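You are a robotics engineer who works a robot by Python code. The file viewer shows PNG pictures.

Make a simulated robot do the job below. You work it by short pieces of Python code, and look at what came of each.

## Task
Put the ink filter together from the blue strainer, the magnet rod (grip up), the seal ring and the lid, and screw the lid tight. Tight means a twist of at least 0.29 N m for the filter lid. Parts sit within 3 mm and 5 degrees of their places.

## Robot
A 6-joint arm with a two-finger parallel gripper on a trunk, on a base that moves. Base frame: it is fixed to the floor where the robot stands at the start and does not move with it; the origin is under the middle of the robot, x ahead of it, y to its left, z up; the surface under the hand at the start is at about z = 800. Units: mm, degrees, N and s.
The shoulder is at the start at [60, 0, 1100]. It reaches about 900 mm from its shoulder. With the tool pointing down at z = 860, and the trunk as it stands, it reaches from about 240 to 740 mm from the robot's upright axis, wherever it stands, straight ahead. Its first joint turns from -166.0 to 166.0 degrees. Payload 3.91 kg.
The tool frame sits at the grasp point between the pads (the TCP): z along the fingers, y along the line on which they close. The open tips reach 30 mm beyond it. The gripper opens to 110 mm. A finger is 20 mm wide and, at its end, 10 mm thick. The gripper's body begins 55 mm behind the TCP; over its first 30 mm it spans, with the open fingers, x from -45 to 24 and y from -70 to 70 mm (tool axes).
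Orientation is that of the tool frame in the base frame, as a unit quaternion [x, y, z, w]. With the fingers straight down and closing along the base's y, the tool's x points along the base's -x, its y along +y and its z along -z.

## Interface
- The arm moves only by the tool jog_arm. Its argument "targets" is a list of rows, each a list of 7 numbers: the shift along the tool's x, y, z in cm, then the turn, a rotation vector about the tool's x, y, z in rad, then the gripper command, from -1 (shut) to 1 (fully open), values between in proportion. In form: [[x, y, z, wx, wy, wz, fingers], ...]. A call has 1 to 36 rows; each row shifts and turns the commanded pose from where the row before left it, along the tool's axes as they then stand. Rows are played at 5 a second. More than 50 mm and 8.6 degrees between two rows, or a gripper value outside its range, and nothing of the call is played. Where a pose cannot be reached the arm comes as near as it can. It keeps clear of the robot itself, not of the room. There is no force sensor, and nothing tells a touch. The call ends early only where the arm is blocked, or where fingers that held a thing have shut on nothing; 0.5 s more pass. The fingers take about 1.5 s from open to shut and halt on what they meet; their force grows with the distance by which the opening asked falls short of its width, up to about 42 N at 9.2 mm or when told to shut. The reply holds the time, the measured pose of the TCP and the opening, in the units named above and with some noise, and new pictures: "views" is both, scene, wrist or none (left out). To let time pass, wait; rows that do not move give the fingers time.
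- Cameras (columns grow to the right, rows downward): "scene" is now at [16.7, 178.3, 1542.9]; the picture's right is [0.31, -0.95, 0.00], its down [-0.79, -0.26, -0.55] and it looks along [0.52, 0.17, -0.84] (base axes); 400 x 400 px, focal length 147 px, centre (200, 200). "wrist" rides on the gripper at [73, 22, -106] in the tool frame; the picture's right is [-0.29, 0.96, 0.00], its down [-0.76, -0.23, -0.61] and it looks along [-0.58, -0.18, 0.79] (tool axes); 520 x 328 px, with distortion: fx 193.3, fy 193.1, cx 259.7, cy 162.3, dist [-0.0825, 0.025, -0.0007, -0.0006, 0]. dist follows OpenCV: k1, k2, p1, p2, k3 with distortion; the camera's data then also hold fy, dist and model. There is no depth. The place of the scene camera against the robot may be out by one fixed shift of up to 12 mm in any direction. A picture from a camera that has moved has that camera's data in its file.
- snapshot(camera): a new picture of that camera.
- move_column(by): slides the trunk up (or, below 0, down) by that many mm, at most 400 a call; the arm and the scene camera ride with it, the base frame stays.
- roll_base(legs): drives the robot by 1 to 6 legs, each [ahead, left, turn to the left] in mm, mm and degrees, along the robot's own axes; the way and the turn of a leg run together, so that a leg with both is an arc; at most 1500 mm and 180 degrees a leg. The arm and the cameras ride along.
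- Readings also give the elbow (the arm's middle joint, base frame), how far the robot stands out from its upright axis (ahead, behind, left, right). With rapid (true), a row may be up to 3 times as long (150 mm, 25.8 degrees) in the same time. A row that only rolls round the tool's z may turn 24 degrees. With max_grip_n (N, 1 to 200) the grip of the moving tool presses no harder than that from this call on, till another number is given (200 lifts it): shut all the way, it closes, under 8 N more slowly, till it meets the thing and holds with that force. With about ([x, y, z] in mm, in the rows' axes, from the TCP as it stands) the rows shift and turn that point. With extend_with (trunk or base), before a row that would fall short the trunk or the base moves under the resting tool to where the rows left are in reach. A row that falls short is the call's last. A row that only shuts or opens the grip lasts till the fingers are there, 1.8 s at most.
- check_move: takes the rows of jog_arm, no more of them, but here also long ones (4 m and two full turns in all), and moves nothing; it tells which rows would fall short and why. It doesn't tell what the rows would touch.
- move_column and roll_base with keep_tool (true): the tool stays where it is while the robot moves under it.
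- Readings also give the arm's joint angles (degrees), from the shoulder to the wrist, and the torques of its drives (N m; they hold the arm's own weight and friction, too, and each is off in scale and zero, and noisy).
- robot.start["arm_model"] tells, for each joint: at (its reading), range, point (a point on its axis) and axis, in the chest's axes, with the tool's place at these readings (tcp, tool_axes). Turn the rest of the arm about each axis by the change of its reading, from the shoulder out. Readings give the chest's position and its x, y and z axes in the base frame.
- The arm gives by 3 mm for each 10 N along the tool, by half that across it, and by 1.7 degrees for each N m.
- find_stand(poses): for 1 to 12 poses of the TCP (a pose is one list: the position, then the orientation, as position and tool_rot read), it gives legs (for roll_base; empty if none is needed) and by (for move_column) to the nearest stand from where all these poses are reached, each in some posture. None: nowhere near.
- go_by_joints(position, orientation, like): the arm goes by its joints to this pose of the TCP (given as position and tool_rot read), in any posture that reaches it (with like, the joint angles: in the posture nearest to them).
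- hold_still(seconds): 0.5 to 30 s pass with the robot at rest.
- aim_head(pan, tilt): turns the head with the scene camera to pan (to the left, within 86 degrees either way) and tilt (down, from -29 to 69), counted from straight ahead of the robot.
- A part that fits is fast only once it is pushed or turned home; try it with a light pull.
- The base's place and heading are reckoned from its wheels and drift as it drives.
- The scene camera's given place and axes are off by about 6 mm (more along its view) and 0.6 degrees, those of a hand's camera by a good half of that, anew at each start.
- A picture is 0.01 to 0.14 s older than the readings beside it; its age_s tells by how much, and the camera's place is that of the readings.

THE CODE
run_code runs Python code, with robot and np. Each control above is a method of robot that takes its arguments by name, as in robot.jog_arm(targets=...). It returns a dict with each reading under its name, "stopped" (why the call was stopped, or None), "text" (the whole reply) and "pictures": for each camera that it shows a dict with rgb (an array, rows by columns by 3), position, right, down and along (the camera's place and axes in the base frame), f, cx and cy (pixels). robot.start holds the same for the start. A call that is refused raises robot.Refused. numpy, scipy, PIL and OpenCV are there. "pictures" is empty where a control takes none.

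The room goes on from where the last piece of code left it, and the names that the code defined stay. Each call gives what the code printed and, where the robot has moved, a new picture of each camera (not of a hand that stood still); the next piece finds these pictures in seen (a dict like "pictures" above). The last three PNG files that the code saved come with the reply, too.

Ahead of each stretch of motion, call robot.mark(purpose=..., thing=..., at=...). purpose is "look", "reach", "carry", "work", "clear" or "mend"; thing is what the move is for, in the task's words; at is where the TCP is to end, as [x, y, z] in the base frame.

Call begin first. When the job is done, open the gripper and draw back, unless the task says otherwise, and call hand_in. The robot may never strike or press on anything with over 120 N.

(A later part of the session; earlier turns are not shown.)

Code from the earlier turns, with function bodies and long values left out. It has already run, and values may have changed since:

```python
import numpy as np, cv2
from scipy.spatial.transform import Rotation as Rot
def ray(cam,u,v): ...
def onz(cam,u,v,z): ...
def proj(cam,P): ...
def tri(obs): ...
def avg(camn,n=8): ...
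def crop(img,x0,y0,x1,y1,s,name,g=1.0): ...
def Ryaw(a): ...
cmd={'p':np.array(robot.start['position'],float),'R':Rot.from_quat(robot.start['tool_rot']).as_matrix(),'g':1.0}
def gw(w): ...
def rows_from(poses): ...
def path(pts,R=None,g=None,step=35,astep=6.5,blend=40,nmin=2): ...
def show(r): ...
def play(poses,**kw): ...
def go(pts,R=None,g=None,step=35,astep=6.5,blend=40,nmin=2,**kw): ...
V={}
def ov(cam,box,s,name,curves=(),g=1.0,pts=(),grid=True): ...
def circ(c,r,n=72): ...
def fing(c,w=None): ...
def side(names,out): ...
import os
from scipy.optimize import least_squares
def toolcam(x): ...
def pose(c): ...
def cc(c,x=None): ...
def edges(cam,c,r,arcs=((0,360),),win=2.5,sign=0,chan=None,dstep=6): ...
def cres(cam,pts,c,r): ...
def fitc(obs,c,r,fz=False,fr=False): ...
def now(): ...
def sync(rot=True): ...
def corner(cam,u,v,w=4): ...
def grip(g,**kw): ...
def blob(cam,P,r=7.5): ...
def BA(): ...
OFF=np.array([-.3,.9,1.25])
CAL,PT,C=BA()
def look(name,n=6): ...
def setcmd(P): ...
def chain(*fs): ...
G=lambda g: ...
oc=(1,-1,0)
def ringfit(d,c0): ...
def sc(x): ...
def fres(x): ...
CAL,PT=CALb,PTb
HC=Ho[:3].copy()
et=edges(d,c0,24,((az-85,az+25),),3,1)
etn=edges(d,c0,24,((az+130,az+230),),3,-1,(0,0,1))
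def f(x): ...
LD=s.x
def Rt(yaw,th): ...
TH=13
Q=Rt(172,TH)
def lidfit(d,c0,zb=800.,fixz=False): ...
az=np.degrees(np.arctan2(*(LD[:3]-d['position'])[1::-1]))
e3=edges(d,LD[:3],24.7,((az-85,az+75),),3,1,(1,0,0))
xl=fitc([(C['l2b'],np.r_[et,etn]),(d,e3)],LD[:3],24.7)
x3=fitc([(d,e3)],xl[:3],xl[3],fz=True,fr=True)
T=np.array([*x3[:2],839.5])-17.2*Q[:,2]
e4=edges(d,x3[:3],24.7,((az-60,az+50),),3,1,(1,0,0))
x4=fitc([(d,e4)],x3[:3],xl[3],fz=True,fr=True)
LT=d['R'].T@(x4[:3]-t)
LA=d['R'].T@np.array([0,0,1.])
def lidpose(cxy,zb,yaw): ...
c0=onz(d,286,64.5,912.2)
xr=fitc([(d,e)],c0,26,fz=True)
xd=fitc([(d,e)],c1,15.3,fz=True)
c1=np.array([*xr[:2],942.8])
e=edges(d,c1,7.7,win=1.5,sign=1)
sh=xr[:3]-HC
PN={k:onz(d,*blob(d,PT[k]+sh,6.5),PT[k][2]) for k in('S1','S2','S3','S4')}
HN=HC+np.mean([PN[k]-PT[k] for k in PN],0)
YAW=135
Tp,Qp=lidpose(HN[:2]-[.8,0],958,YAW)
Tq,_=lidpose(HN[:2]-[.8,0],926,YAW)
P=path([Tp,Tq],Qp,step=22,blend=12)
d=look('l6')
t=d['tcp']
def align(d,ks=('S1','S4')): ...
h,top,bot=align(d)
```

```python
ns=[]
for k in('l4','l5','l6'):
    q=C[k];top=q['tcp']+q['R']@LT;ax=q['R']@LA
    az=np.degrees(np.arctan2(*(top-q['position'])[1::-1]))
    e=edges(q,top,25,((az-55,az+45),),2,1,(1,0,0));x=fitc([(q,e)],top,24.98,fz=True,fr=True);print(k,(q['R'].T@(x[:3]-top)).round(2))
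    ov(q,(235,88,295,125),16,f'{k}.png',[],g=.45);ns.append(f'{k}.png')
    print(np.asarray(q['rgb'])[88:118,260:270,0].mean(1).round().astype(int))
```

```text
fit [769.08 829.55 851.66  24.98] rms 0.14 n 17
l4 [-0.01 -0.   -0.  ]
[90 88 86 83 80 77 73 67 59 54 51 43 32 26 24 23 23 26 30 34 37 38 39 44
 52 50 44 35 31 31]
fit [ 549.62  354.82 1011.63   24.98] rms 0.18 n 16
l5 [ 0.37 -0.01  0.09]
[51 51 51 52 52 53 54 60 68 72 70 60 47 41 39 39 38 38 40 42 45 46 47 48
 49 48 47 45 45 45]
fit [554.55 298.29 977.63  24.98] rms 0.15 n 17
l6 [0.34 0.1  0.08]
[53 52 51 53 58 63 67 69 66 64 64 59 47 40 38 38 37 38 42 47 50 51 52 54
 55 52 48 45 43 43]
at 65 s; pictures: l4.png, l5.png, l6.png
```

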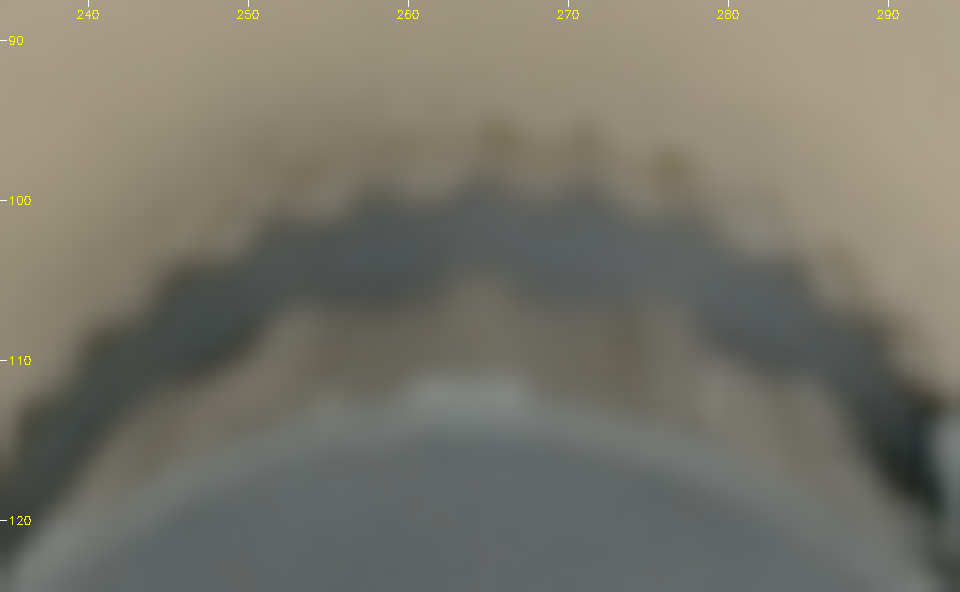

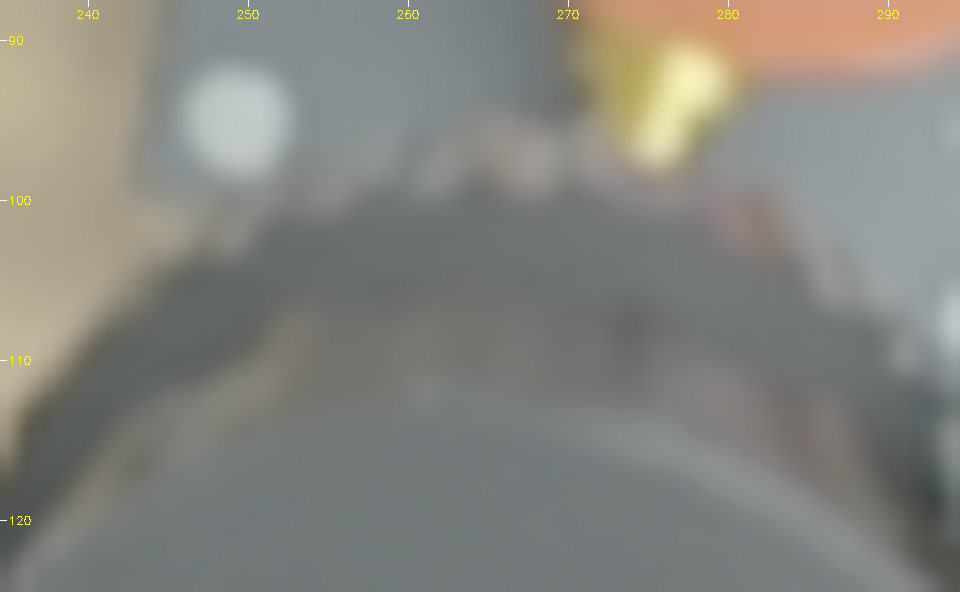

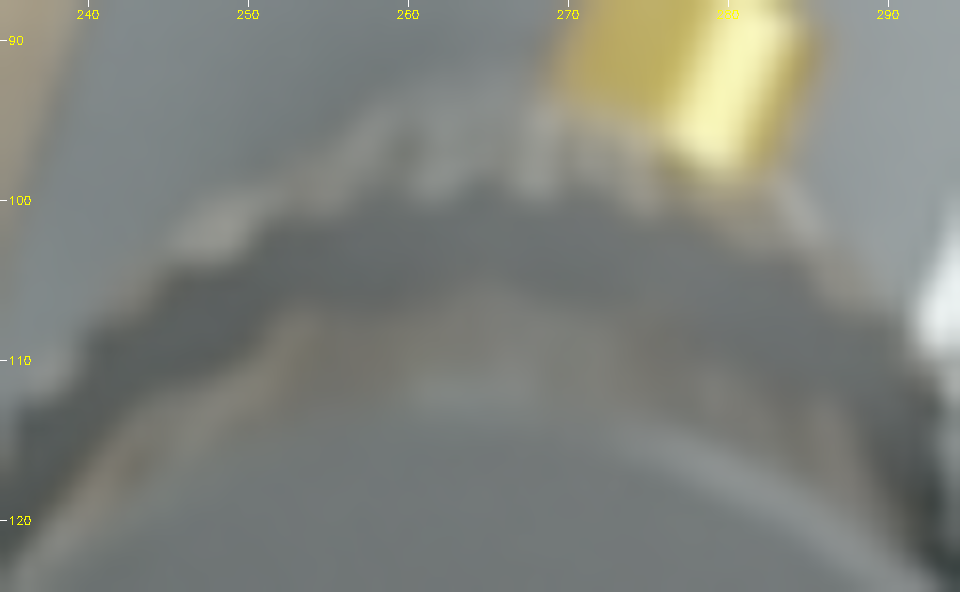

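```python
for n in ns: os.remove(n)
go([cmd['p']+[-1.1,-.35,-11.5]],step=5)
d=look('l7');h,top,bot=align(d)
ov(d,(220,60,320,140),10,'a.png',[circ(bot,29.3),circ(h,26.15),circ(h-[0,0,100],26.15)],g=.6)
```

```text
t 66.4 stop None pos [551.0, 299.4, 973.5] err [2.5 0.2 2.3] aerr [-0.3   0.06 -0.15] w 48.7
  q [35.0, 51.0, 0.0, 65.9, -3.6, 50.1, -167.2] tau [-0.41, -18.47, -0.4, -7.71, -0.15, -0.37, -0.01]
l7 tcp [551.26 300.14 972.09] -cmd [2.77 0.94 0.84] rot [-0.3   0.07 -0.25]
screw offs [[0.6, 0.51, 0.0], [0.83, 0.27, 0.0]]
lid bottom [553.5  297.71 915.35] housing-lid [-0.16  0.07 -7.63] tilt [-0.03  0.26]
at 66 s; pictures: scene, wrist, a.png
```

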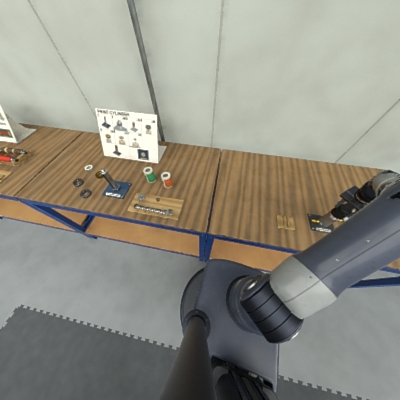

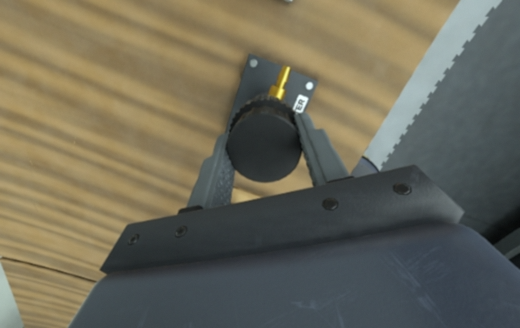

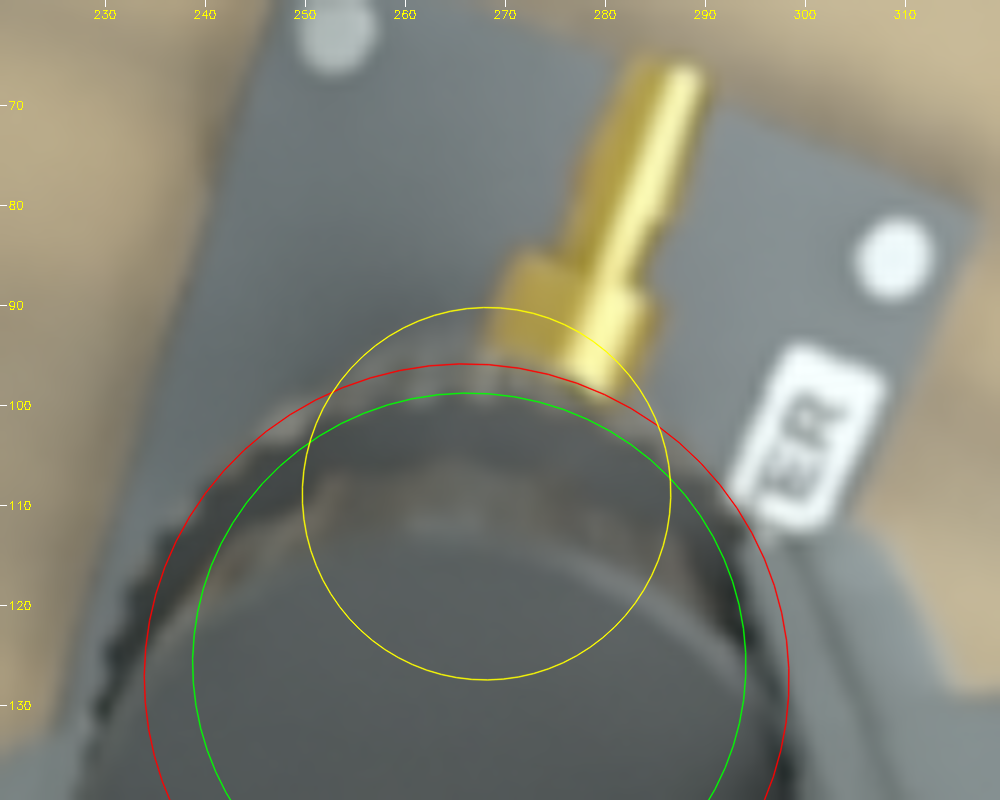

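```python
AM=robot.start['arm_model']
def jac(r):
    q=np.array(r['joint angles']);Rr=np.eye(3);tr=np.zeros(3);ax=[];pt=[]
    for i in range(7):
        a=np.array(AM['axis'][i]);p=np.array(AM['point'][i])
        if not a.any(): continue
        ax.append(Rr@a);pt.append(Rr@p+tr);M=Rot.from_rotvec(a*np.radians(q[i]-AM['at'][i])).as_matrix();tr=tr+Rr@(p-M@p);Rr=Rr@M
    tcp=Rr@np.array(AM['tcp'])+tr
    return np.array([np.r_[np.cross(a,(tcp-p)/1000),a] for a,p in zip(ax,pt)])
idx=[0,1,3,4,5,6]
tau0=(np.array([-0.41,-18.47,-0.4,-7.71,-0.15,-0.37,-0.01])+[-0.34,-18.2,-0.61,-7.9,-0.17,-0.39,0.03])/2
def wrench(r):
    w=-np.linalg.solve(jac(r),(np.array(r['joint torques'])-tau0)[idx]);print('   F',w[:3].round(1),'M',w[3:].round(2));return w
for dz in(9,4,4,4):
    r=go([cmd['p']+[0,0,-dz]],step=4);w=wrench(r)
    if w[2]>3.5 or r['position'][2]-cmd['p'][2]>3.5: break
d=look('l8');h,top,bot=align(d)
ov(d,(210,60,330,190),7,'a.png',[circ(bot,29.3),circ(top,25)],g=.6)
```

```text
t 67.5 stop None pos [550.1, 300.2, 964.0] err [1.6 1.  1.8] aerr [-0.08 -0.02 -0.09] w 48.7
  q [35.0, 52.0, 0.0, 65.9, -3.4, 49.4, -167.3] tau [0.8, -17.39, -0.73, -7.31, -0.47, -0.25, 0.03]
   F [0.9 1.7 1.5] M [-0.01 -0.1   0.03]
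t 68.0 stop None pos [550.0, 300.2, 964.0] err [1.5 1.  5.8] aerr [-0.09 -0.01  0.02] w 48.7
  q [35.0, 52.1, 0.0, 65.9, -3.4, 49.4, -167.4] tau [0.91, -13.9, -0.55, -5.27, -0.35, -0.4, 0.15]
   F [2.2 0.8 8.3] M [0.4  0.54 0.12]
l8 tcp [550.28 300.43 962.66] -cmd [1.79 1.23 4.41] rot [-0.04  0.16 -0.07]
screw offs [[-0.07, 0.73, 0.0], [-0.35, 0.53, 0.0]]
lid bottom [552.43 298.26 905.91] housing-lid [-0.02 -0.24  1.81] tilt [0.07 0.  ]
at 68 s; pictures: scene, wrist, a.png
```

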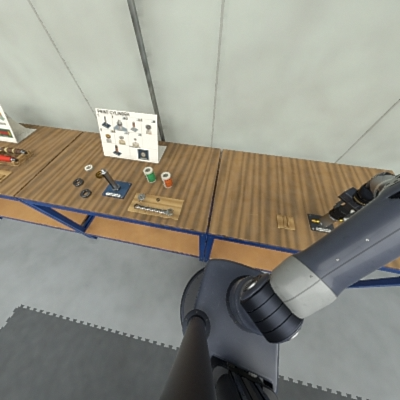

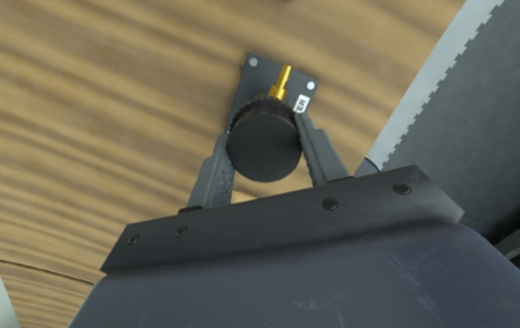

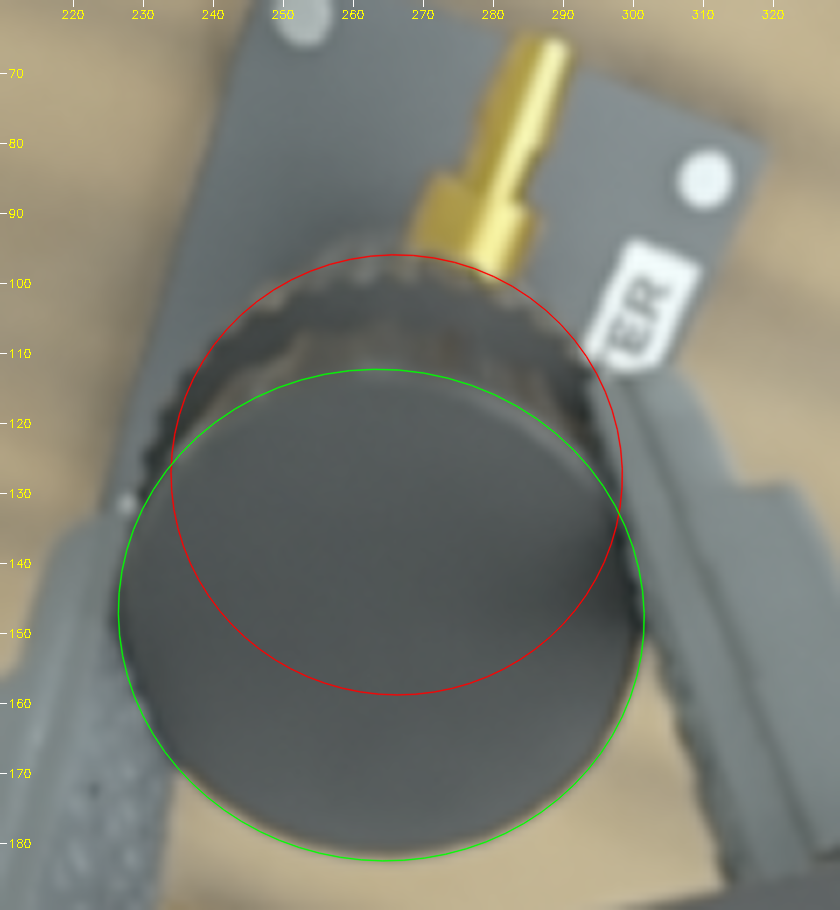

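```python
SC={'yaw':float(YAW),'top':cmd['p']+cmd['R']@LT}
def screw(deg,dz=None,step=8.2,dxy=(0,0),**kw):
    dz=-deg/360*3 if dz is None else dz;n=int(np.ceil(abs(deg)/step));P=[]
    for k in range(1,n+1):
        Q=Rt(SC['yaw']-deg*k/n,TH);P.append((SC['top']+np.array([*dxy,dz])*k/n-Q@LT,Q,cmd['g']))
    SC['yaw']-=deg;SC['top']=SC['top']+[*dxy,dz]
    r=play(P,**kw);w=wrench(r)
    R=Rot.from_quat(r['tool_rot']).as_matrix();print('   yaw',SC['yaw'],'lid top',(np.array(r['position'])-OFF+R@LT).round(1))
    return r,w
robot.mark(purpose='work',thing='lid',at=[552,298,959])
r,w=screw(98,max_grip_n=18)
d=look('s1');top=d['tcp']+d['R']@LT
ov(d,(200,50,340,190),7,'a.png',[circ(top-51.66*d['R']@LA,29.3),circ(top,25)],g=.6)
```

```text
t 70.8 stop None pos [555.4, 298.7, 961.9] err [ 2.2 -0.2  4.5] aerr [ 0.18  0.14 -0.05] w 48.8
  q [31.6, 62.0, 0.0, 46.5, -12.4, 76.9, -64.5] tau [0.77, -15.2, -0.52, -5.39, -0.18, -0.11, 0.09]
   F [ 4.6 -0.9  5.1] M [ 0.24  0.47 -0.03]
   yaw 37.0 lid top [553.2 295.9 955.6]
s1 tcp [556.07 298.53 960.79] -cmd [ 2.9  -0.41  3.36] rot [-0.12  0.01 -0.08]
at 71 s; pictures: scene, wrist, a.png
```

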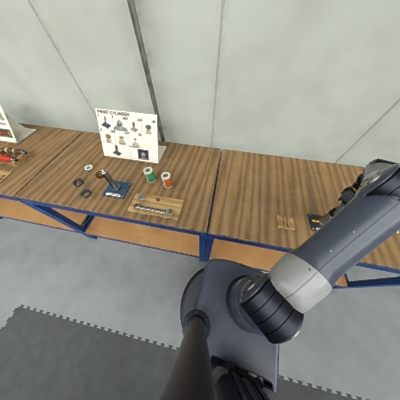

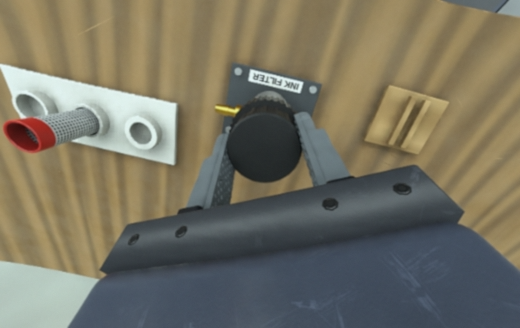

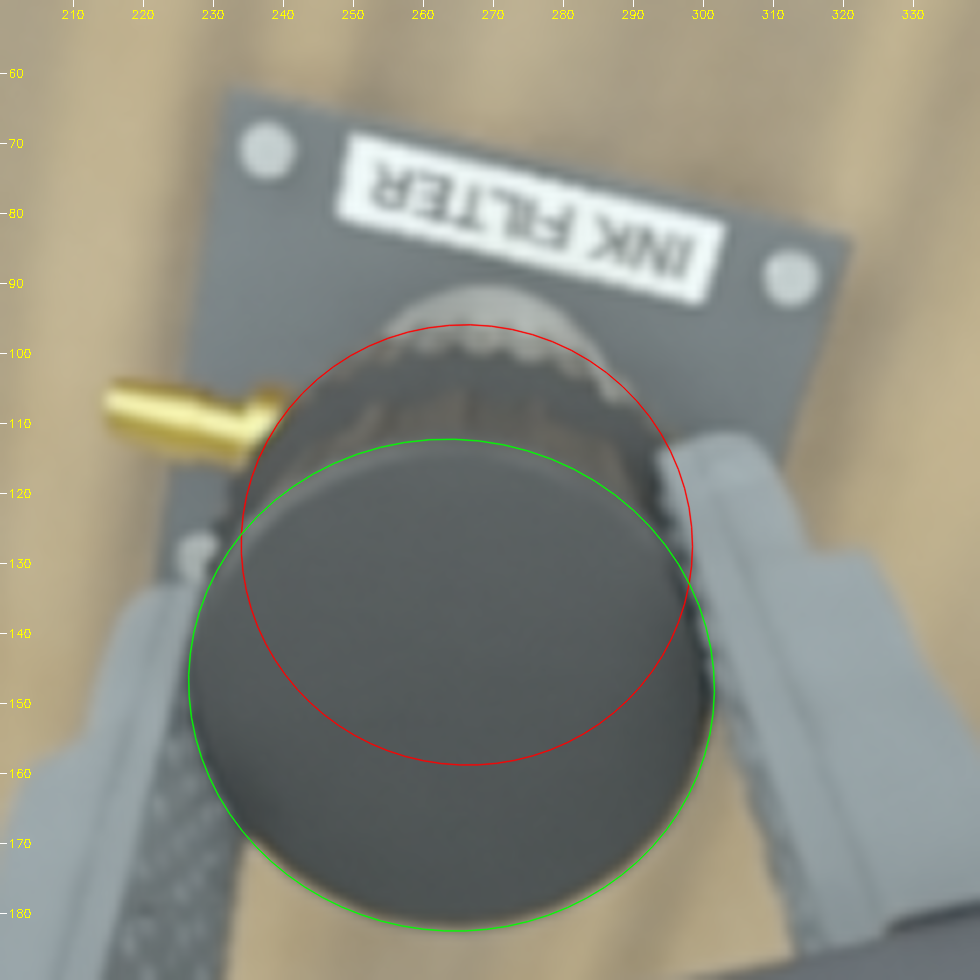

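```python
r,w=screw(115,dz=-1.5,dxy=(.4,0))
d=look('s2',4);top=d['tcp']+d['R']@LT
ov(d,(225,85,305,135),12,'a.png',[],g=.5)
if abs(r['joint torques'][6])<.22:
    r,w=screw(65,dz=-.7)
    d=look('s3',4);ov(d,(225,85,305,135),12,'b.png',[],g=.5)
```

```text
t 74.1 stop None pos [552.6, 294.8, 962.4] err [0.8 0.8 6.5] aerr [-0.09 -0.1   0.24] w 48.8
  q [39.0, 65.6, 0.0, 39.3, 8.3, 85.0, 38.1] tau [0.98, -16.5, -0.56, -5.45, -0.53, -0.69, -0.01]
   F [ 9.8 -5.1  4.4] M [1.31 1.93 0.36]
   yaw -78.0 lid top [552.2 296.9 956.1]
s2 tcp [552.55 294.13 960.65] -cmd [0.74 0.12 4.72] rot [-0.14 -0.14  0.09]
t 76.0 stop None pos [550.3, 295.3, 961.4] err [1.6 0.2 6.2] aerr [-0.18  0.09  0.33] w 48.8
  q [40.5, 57.3, 0.0, 56.1, 14.0, 64.3, 96.9] tau [0.92, -14.9, -0.7, -5.36, -0.59, -0.62, 0.04]
   F [ 4.5 -1.1  6.6] M [0.55 0.94 0.26]
   yaw -143.0 lid top [553.  296.3 955.1]
s3 tcp [549.59 295.7  959.76] -cmd [0.92 0.57 4.53] rot [-0.12  0.1   0.2 ]
at 76 s; pictures: scene, wrist, a.png, b.png
```

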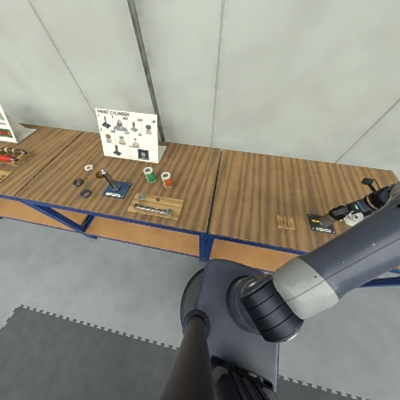

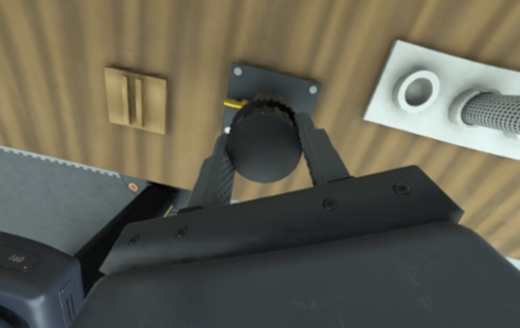

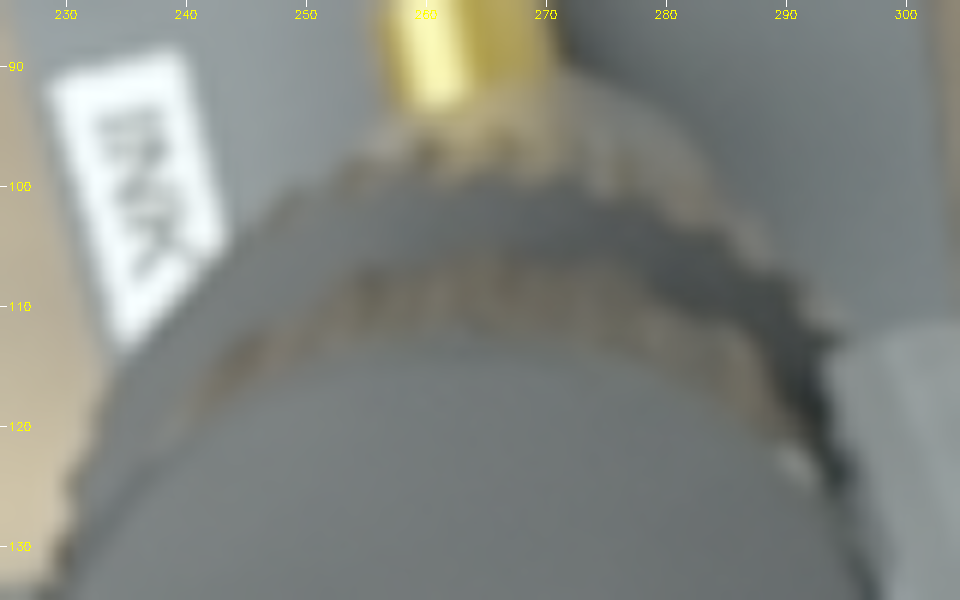

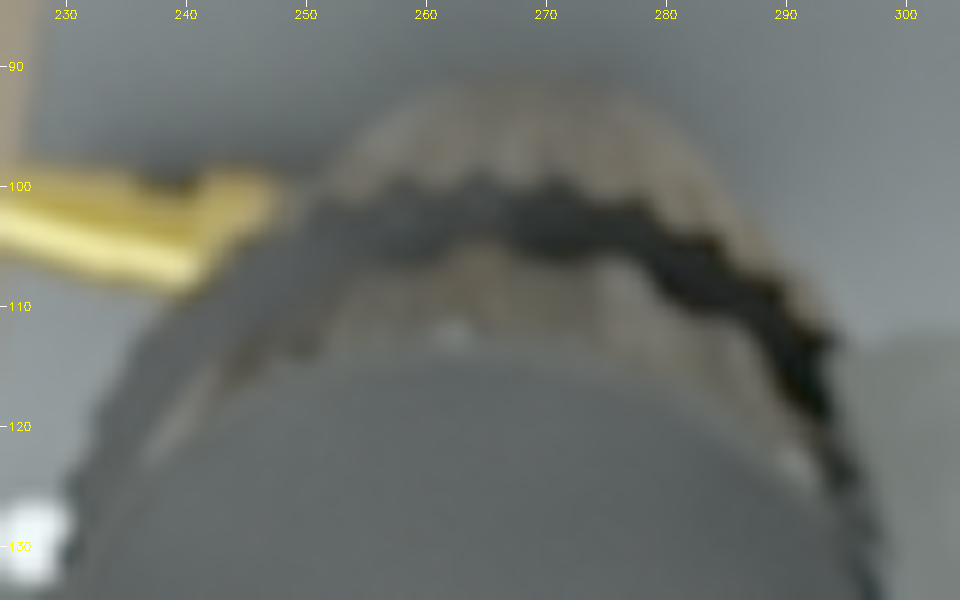

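```python
r,w=screw(65,dz=-.4)
d=look('s4',4);ov(d,(225,85,305,135),12,'b.png',[],g=.5)
print(r['text'])
```

```text
t 78.0 stop None pos [549.6, 298.8, 960.7] err [1.2 0.3 5.9] aerr [-0.08  0.13  0.39] w 48.8
  q [36.6, 52.3, 0.0, 66.1, 2.4, 48.7, 170.4] tau [0.76, -12.58, -0.65, -4.25, -0.55, -0.32, 0.05]
   F [ 3.2 -0.2 10.6] M [0.65 0.69 0.1 ]
   yaw -208.0 lid top [552.7 296.5 954.4]
s4 tcp [549.14 298.94 959.21] -cmd [0.79 0.48 4.38] rot [-0.    0.04  0.43]
time_s: 78.0
position: [549.6, 298.8, 960.7]
tool_rot: [0.965, -0.237, 0.109, 0.028]
grip_width: 48.8
joint angles: [36.6, 52.3, 0.0, 66.1, 2.4, 48.7, 170.4]
joint torques: [0.76, -12.58, -0.65, -4.25, -0.55, -0.32, 0.05]
elbow: [280.4, 485.2, 1349.8]
joints allow a turn about the tool's z of: [0.0, -340.0]
trunk travel left (down, up): [-540.0, 50.0]
robot x, y, heading: [4.1, 640.8, 0.7]
stands out: [595.0, 296.0, 296.0, 415.0]
chest position: [1.8, 642.8, 1099.5]
chest axes: [[0.9999, 0.0115, -0.0003], [-0.0115, 0.9999, -0.0002], [0.0003, 0.0002, 1.0]]
head pan, tilt: [18.3, 56.8]
at 78 s; pictures: scene, wrist, b.png
```

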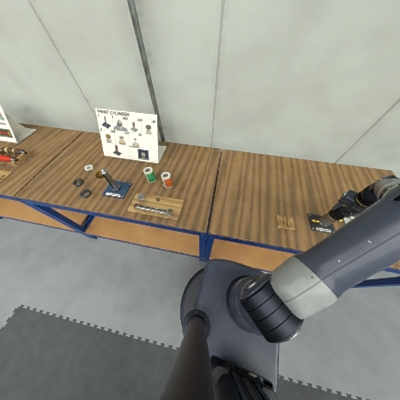

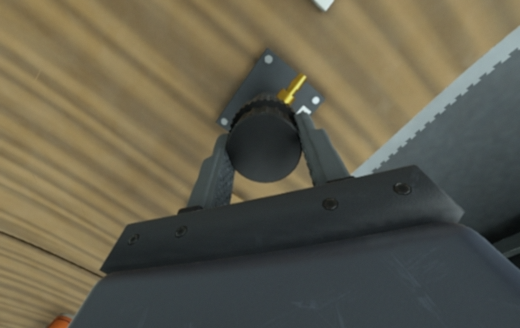

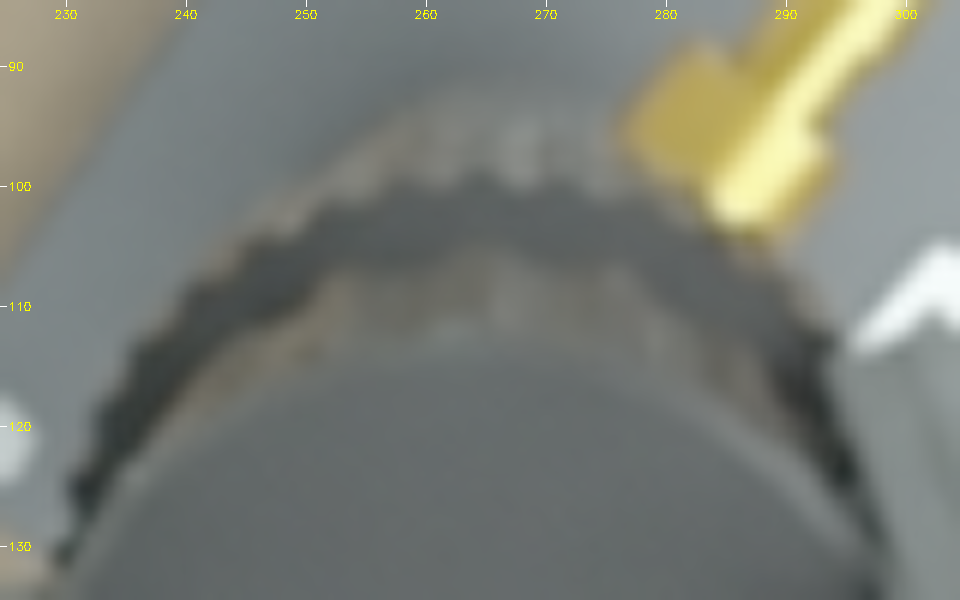

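```python
robot.mark(purpose='reach',thing='lid',at=[552.5,297,959])
cx=SC['top'][:2].copy();print(cx)
Tv=np.array([*cx,959.])
def rolls(y0,y1,step=23.5,p0=None,dz=0):
    n=int(np.ceil(abs(y1-y0)/step));return [(cmd['p']+[0,0,dz*k/n],Ryaw(y0+(y1-y0)*k/n),cmd['g']) for k in range(1,n+1)]
P=chain(lambda:[(cmd['p']+[0,0,4],cmd['R'],-1)],G(gw(70)),lambda:path([Tv],Ryaw(-200),astep=8.3),lambda:rolls(-200,126))
print(len(P),robot.check_move(targets=rows_from(P))['text'])
r=play(P)
d=look('s5')
c0=np.array([552.6,297.3,954.3]);az=np.degrees(np.arctan2(*(c0-d['position'])[1::-1]))
e=edges(d,c0,25,((az-70,az+70),),3,1,(1,0,0));x=fitc([(d,e)],c0,24.9,fz=True,fr=True);print(x[:3]-d['tcp']);fitc([(d,e)],c0,24.9,fr=True)
print([(onz(d,*blob(d,PN[k],6.5),PN[k][2])-PN[k]).round(2) for k in('S1','S4')])
ov(d,(200,50,340,195),7,'a.png',[circ(x[:3]-[0,0,51.66],29.3),circ(x[:3],25),circ(x[:3]-[0,0,30],29.3)]+fing(d),g=.6)
```

```text
[551.1211596  297.03687369]
19 every row is in reach
t 82.7 stop None pos [552.6, 296.8, 958.5] err [ 1.5 -0.2 -0.5] aerr [0.05 0.36 0.36] w 70.1
  q [35.9, 59.1, 0.0, 51.7, -0.2, 69.3, -161.5] tau [-0.6, -19.51, -0.55, -8.18, -0.08, 0.03, 0.02]
s5 tcp [552.86 297.25 957.52] -cmd [ 1.74  0.21 -1.48] rot [0.08 0.2  0.28]
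fit [552.72 297.8  954.3   24.9 ] rms 0.07 n 24
[-0.13666194  0.55519996 -3.22125717]
fit [552.64 297.99 954.1   24.9 ] rms 0.06 n 24
[array([0.27, 0.68, 0.  ]), array([0.15, 0.39, 0.  ])]
at 83 s; pictures: scene, wrist, a.png
```

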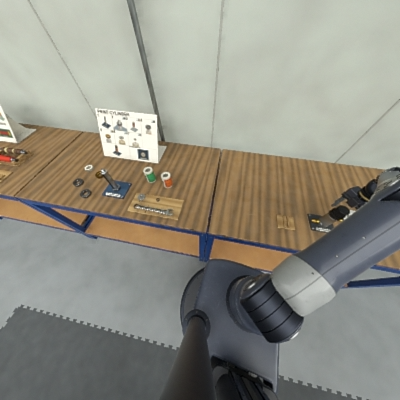

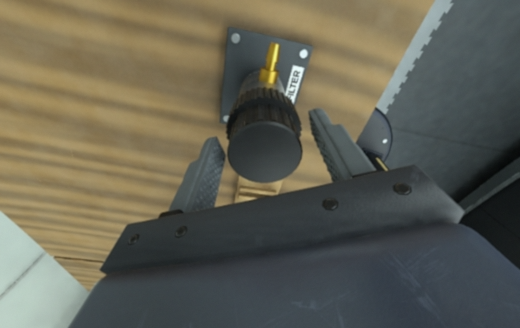

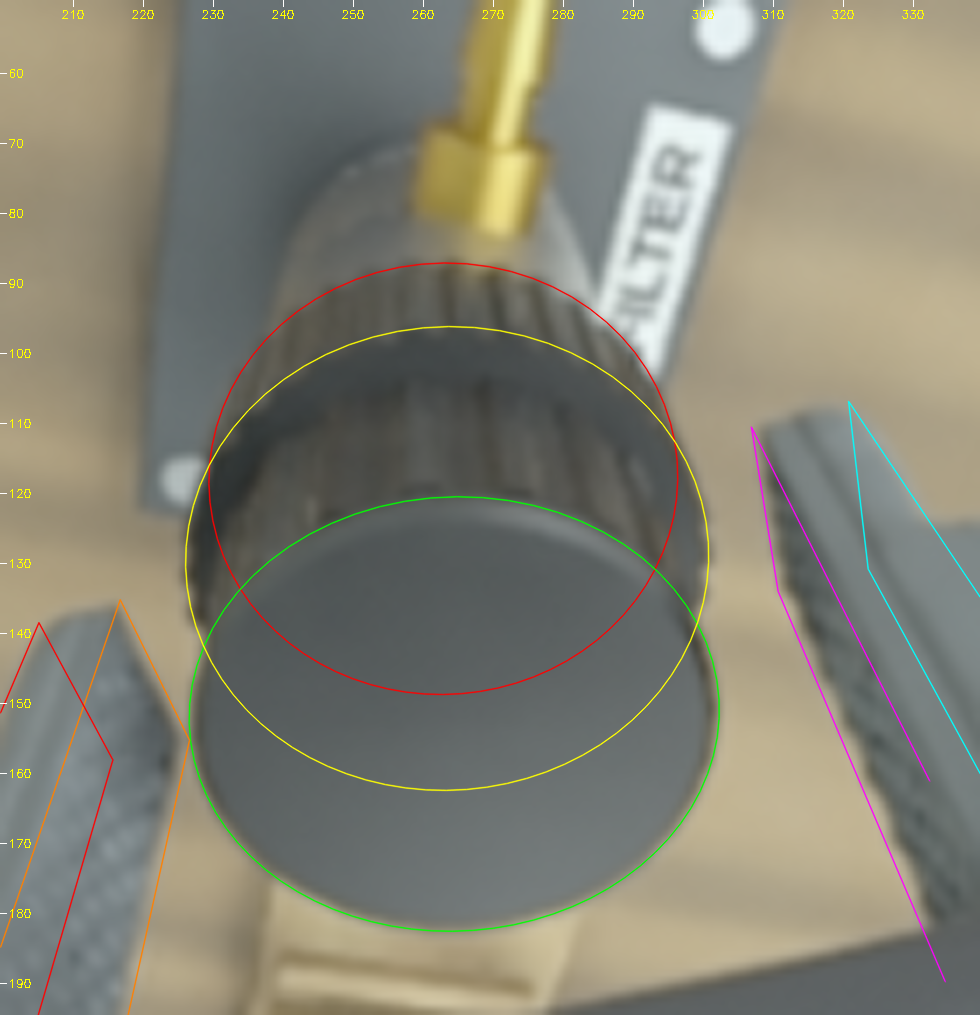

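```python
robot.mark(purpose='work',thing='lid',at=[552.7,297.4,955])
Y=126.;first=True
while Y>-195:
    dg=min(54,Y+200)
    fs=([G(-1.0)] if first else [])+[lambda:rolls(Y,Y-dg,13.5,dz=-dg/360*3.3)]
    r=play(chain(*fs),max_grip_n=18);Y-=dg;first=False
    if abs(r['joint torques'][6])>.15 or r['stopped']: break
print(Y)
d=look('s6')
ov(d,(200,50,340,195),7,'a.png',[],g=.6)
```

```text
t 85.1 stop None pos [552.4, 295.8, 958.1] err [ 1.3 -1.2 -0.4] aerr [0.03 0.16 0.02] w 49.0
  q [36.0, 59.0, 0.0, 52.1, -0.1, 69.0, -107.4] tau [-0.45, -20.21, -0.56, -7.42, -0.14, 0.14, 0.03]
t 86.4 stop None pos [552.0, 296.2, 957.7] err [ 0.9 -0.8 -0.3] aerr [ 0.1   0.13 -0.17] w 49.0
  q [36.0, 59.0, 0.0, 52.1, 0.0, 69.0, -53.2] tau [-0.62, -20.1, -0.54, -9.36, -0.1, -0.66, 0.08]
t 87.5 stop None pos [551.6, 298.0, 959.2] err [0.5 1.  1.7] aerr [0.14 0.07 0.11] w 49.0
  q [36.0, 59.0, 0.0, 52.3, 0.2, 68.8, 0.6] tau [1.41, -20.64, -0.53, -9.32, -0.85, -1.05, 0.05]
t 88.6 stop None pos [553.1, 296.9, 957.6] err [ 2.  -0.1  0.6] aerr [ 0.08 -0.08 -0.08] w 49.0
  q [36.0, 59.0, 0.0, 52.3, 0.2, 68.6, 54.7] tau [1.32, -20.88, -0.66, -9.24, -0.87, -0.95, -0.03]
t 89.7 stop None pos [553.2, 298.3, 958.0] err [2.1 1.3 1.5] aerr [ 0.07 -0.22  0.  ] w 49.0
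  q [36.0, 59.0, 0.0, 52.4, 0.2, 68.4, 108.7] tau [1.73, -20.59, -0.55, -8.14, -0.57, -0.16, -0.03]
t 90.9 stop None pos [552.8, 296.9, 957.3] err [ 1.7 -0.1  1.3] aerr [-0.13 -0.1  -0.06] w 49.0
  q [35.9, 59.1, 0.0, 52.3, 0.0, 68.4, 162.9] tau [1.42, -20.31, -0.59, -8.33, -0.72, -0.16, 0.03]
-198.0
s6 tcp [553.01 297.49 955.93] -cmd [ 1.89  0.45 -0.1 ] rot [-0.09 -0.11 -0.19]
at 91 s; pictures: scene, wrist, a.png
```

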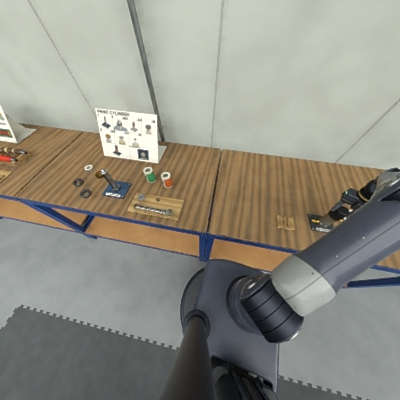

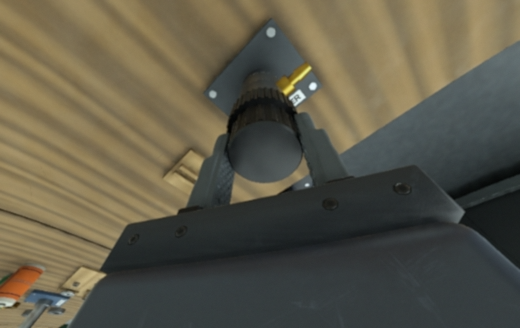

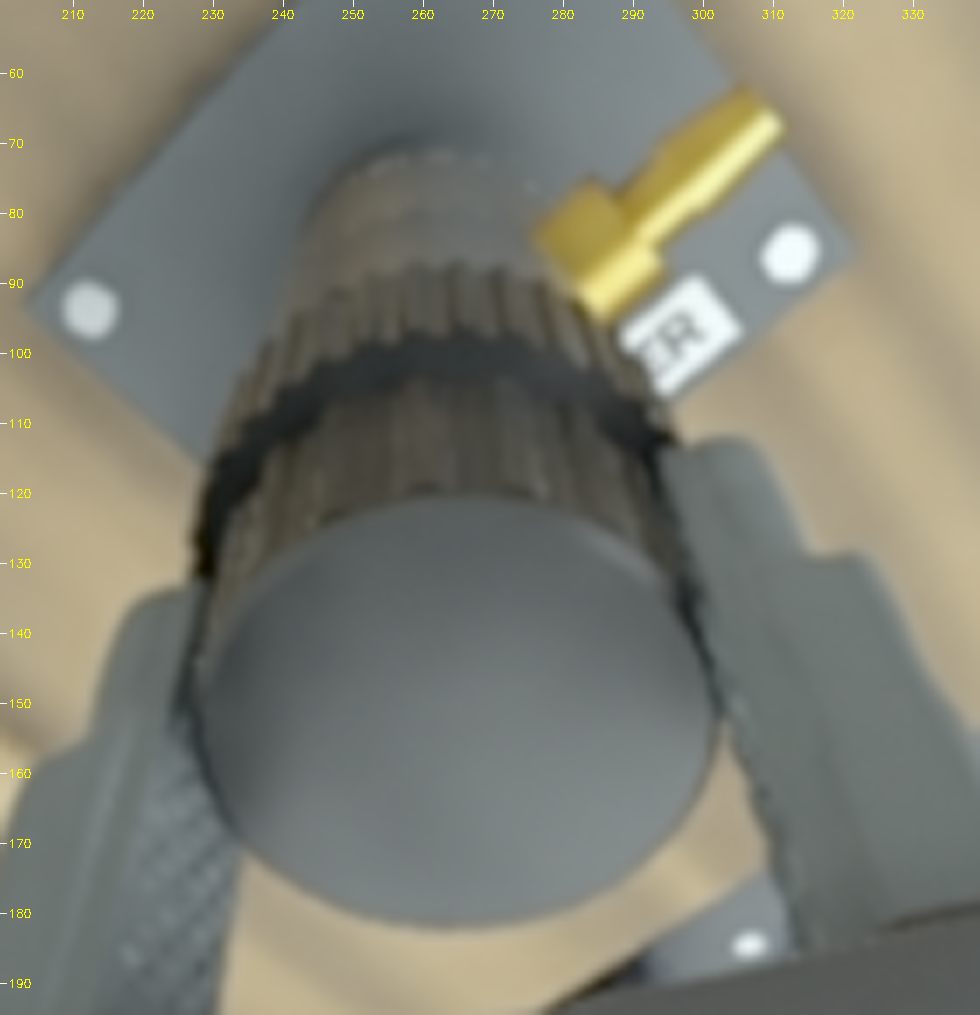

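```python
def campose_z(q,ks):
    us=[blob(q,PN[k],6.5) for k in ks]
    def f(x):
        o=dict(q);o['position']=q['position']+x;return np.concatenate([proj(o,PN[k])[0]-u for k,u in zip(ks,us)])
    s=least_squares(f,np.zeros(3));return s.x
for k,ks in(('l7','S1 S4'),('l8','S1 S4'),('s4','S1 S4 S3'),('s5','S1 S4'),('s6','S1 S4 S3')):
    q=C[k];dx=campose_z(q,ks.split());print(k,q['tcp'].round(2),dx.round(2),V[k]['read'],pose(V[k])[0].round(2))
for k in('s5','s6'):
    q=C[k];c0=q['tcp']+[0,0,-3.2];az=np.degrees(np.arctan2(*(c0-q['position'])[1::-1]))
    e=edges(q,c0,25,((az-45,az+30),),3,1,(1,0,0));x=fitc([(q,e)],c0,24.9,fz=True,fr=True);print(q['R'].T@(x[:3]-q['tcp']))
ov(C['s5'],(225,80,305,130),13,'a.png',[],g=.5);ov(C['s6'],(225,80,305,130),13,'b.png',[],g=.5)
```

```text
l7 [551.26 300.14 972.09] [-0.75 -0.4  -0.7 ] [551.  299.4 973.5] [550.89 300.25 971.96]
l8 [550.28 300.43 962.66] [ 0.25 -0.6   1.03] [550.  300.2 964. ] [549.94 300.02 962.61]
s4 [549.14 298.94 959.21] [ 0.69 -0.17 -0.21] [549.6 298.8 960.7] [548.28 298.28 959.01]
s5 [552.86 297.25 957.52] [-0.18 -0.57  0.49] [552.6 296.8 958.5] [552.57 296.92 957.79]
s6 [553.01 297.49 955.93] [ 0.29 -0.3  -0.95] [552.8 296.9 957.3] [553.22 297.13 955.82]
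fit [552.57 297.75 954.32  24.9 ] rms 0.04 n 13
[-0.56502343 -0.07613484  3.20169443]
fit [552.27 297.55 952.73  24.9 ] rms 0.03 n 13
[-0.72830074  0.17376986  3.19849838]
at 91 s; pictures: a.png, b.png
```

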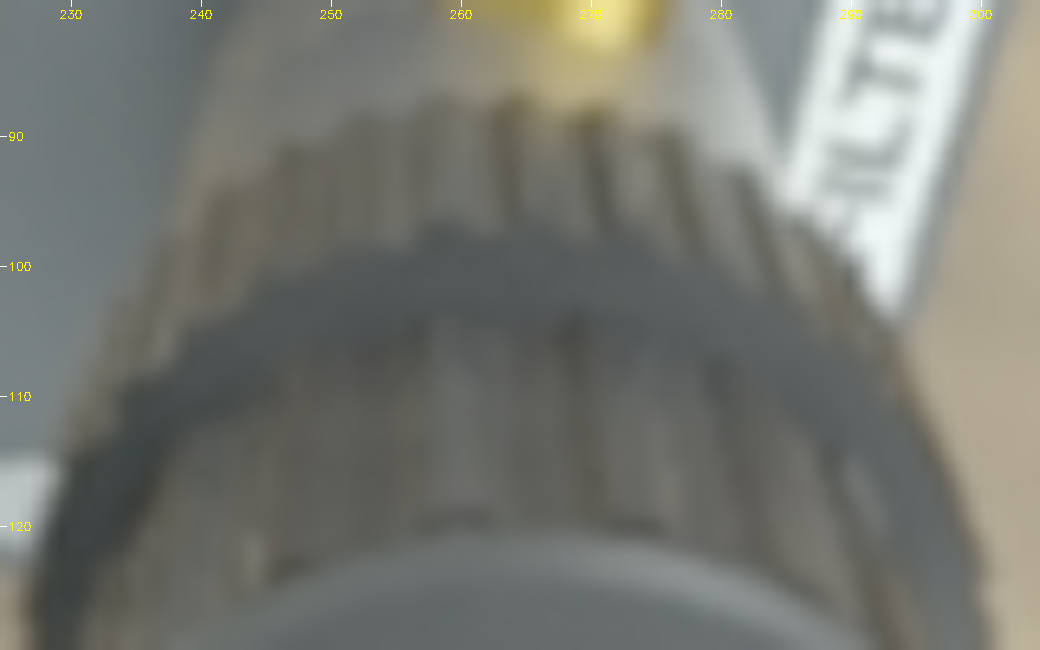

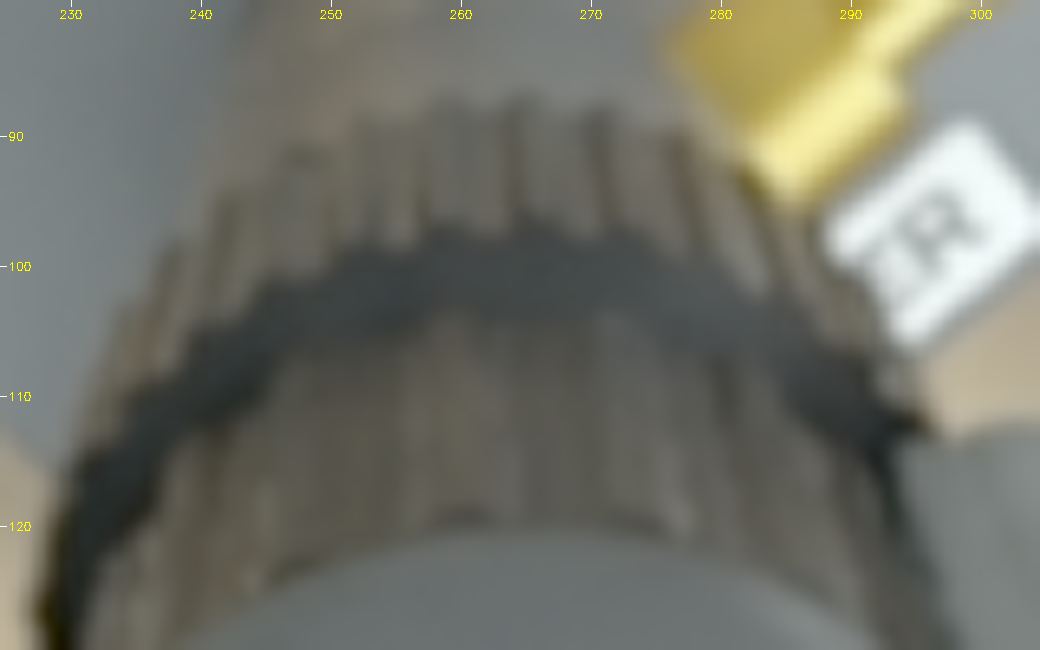

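```python
robot.mark(purpose='reach',thing='lid',at=[552.7,297.4,956])
r=play(chain(G(gw(66)),lambda:rolls(-198,126)))
d=look('s7')
ov(d,(225,80,305,130),13,'a.png',[],g=.5)
robot.mark(purpose='work',thing='lid',at=[552.7,297.4,954])
Y=126.;first=True
while Y>-195:
    dg=min(40.5,Y+200)
    fs=([G(-1.0)] if first else [])+[lambda:rolls(Y,Y-dg,13.5,dz=-dg/360*3.0)]
    r=play(chain(*fs),max_grip_n=18);Y-=dg;first=False
    if abs(r['joint torques'][6])>.15 or r['stopped']: break
print(Y)
d=look('s8')
ov(d,(225,80,305,130),13,'b.png',[],g=.5)
```

```text
t 94.6 stop None pos [552.3, 296.5, 956.0] err [ 1.2 -0.5 -0. ] aerr [-0.2  0.1 -0. ] w 66.4
  q [36.0, 59.0, 0.0, 52.4, -0.1, 68.3, -161.3] tau [-0.18, -20.13, -0.53, -7.41, -0.08, -0.11, 0.02]
s7 tcp [552.16 297.34 955.28] -cmd [ 1.04  0.3  -0.75] rot [-0.13 -0.06 -0.13]
t 96.9 stop None pos [552.2, 296.2, 955.8] err [ 1.1 -0.8  0.1] aerr [-0.08  0.08 -0.12] w 49.2
  q [35.9, 59.2, 0.0, 52.1, -0.2, 68.7, -120.6] tau [-0.43, -19.91, -0.58, -7.27, -0.04, 0.48, 0.03]
t 97.9 stop None pos [551.7, 296.4, 955.5] err [ 0.6 -0.6  0.1] aerr [0.06 0.15 0.18] w 49.2
  q [36.0, 59.3, 0.0, 52.1, -0.1, 68.8, -80.3] tau [-1.78, -20.35, -0.54, -8.19, 0.35, -0.15, 0.02]
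t 98.8 stop None pos [550.7, 295.7, 955.7] err [-0.4 -1.3  0.7] aerr [ 0.11  0.23 -0.03] w 49.2
  q [36.0, 59.3, 0.0, 52.2, 0.0, 68.7, -39.8] tau [-1.19, -20.7, -0.69, -8.44, 0.0, -0.75, 0.03]
t 99.9 stop None pos [550.8, 296.2, 955.4] err [-0.3 -0.8  0.7] aerr [ 0.14  0.07 -0.47] w 49.2
  q [36.0, 59.2, 0.0, 52.3, 0.2, 68.5, 0.9] tau [0.97, -20.7, -0.6, -8.98, -0.85, -0.84, 0.03]
t 100.9 stop None pos [551.7, 298.2, 955.6] err [0.6 1.2 1.3] aerr [ 0.09 -0.07 -0.01] w 49.2
  q [36.0, 59.2, 0.0, 52.4, 0.2, 68.3, 41.2] tau [1.09, -20.29, -0.43, -9.67, -0.59, -0.78, 0.01]
t 101.9 stop None pos [552.9, 298.1, 955.2] err [1.8 1.1 1.2] aerr [-0.04 -0.16 -0.23] w 49.2
  q [36.0, 59.3, 0.0, 52.4, 0.2, 68.2, 81.8] tau [1.85, -20.7, -0.44, -8.48, -0.91, -0.64, 0.06]
t 102.9 stop None pos [553.3, 297.7, 954.9] err [2.2 0.7 1.2] aerr [-0.18 -0.27 -0.01] w 49.2
  q [35.9, 59.3, 0.0, 52.4, 0.1, 68.1, 122.3] tau [1.4, -20.16, -0.52, -8.51, -0.69, 0.08, 0.04]
t 103.8 stop None pos [553.1, 297.9, 955.3] err [2.  0.9 2. ] aerr [-0.13 -0.1  -0.06] w 49.2
  q [35.9, 59.3, 0.0, 52.4, 0.0, 68.0, 162.8] tau [1.34, -21.08, -0.48, -9.33, -0.62, 0.28, 0.01]
-198.0
s8 tcp [552.98 298.36 953.53] -cmd [1.86 1.32 0.2 ] rot [ 0.04 -0.12 -0.09]
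at 104 s; pictures: scene, wrist, a.png, b.png
```

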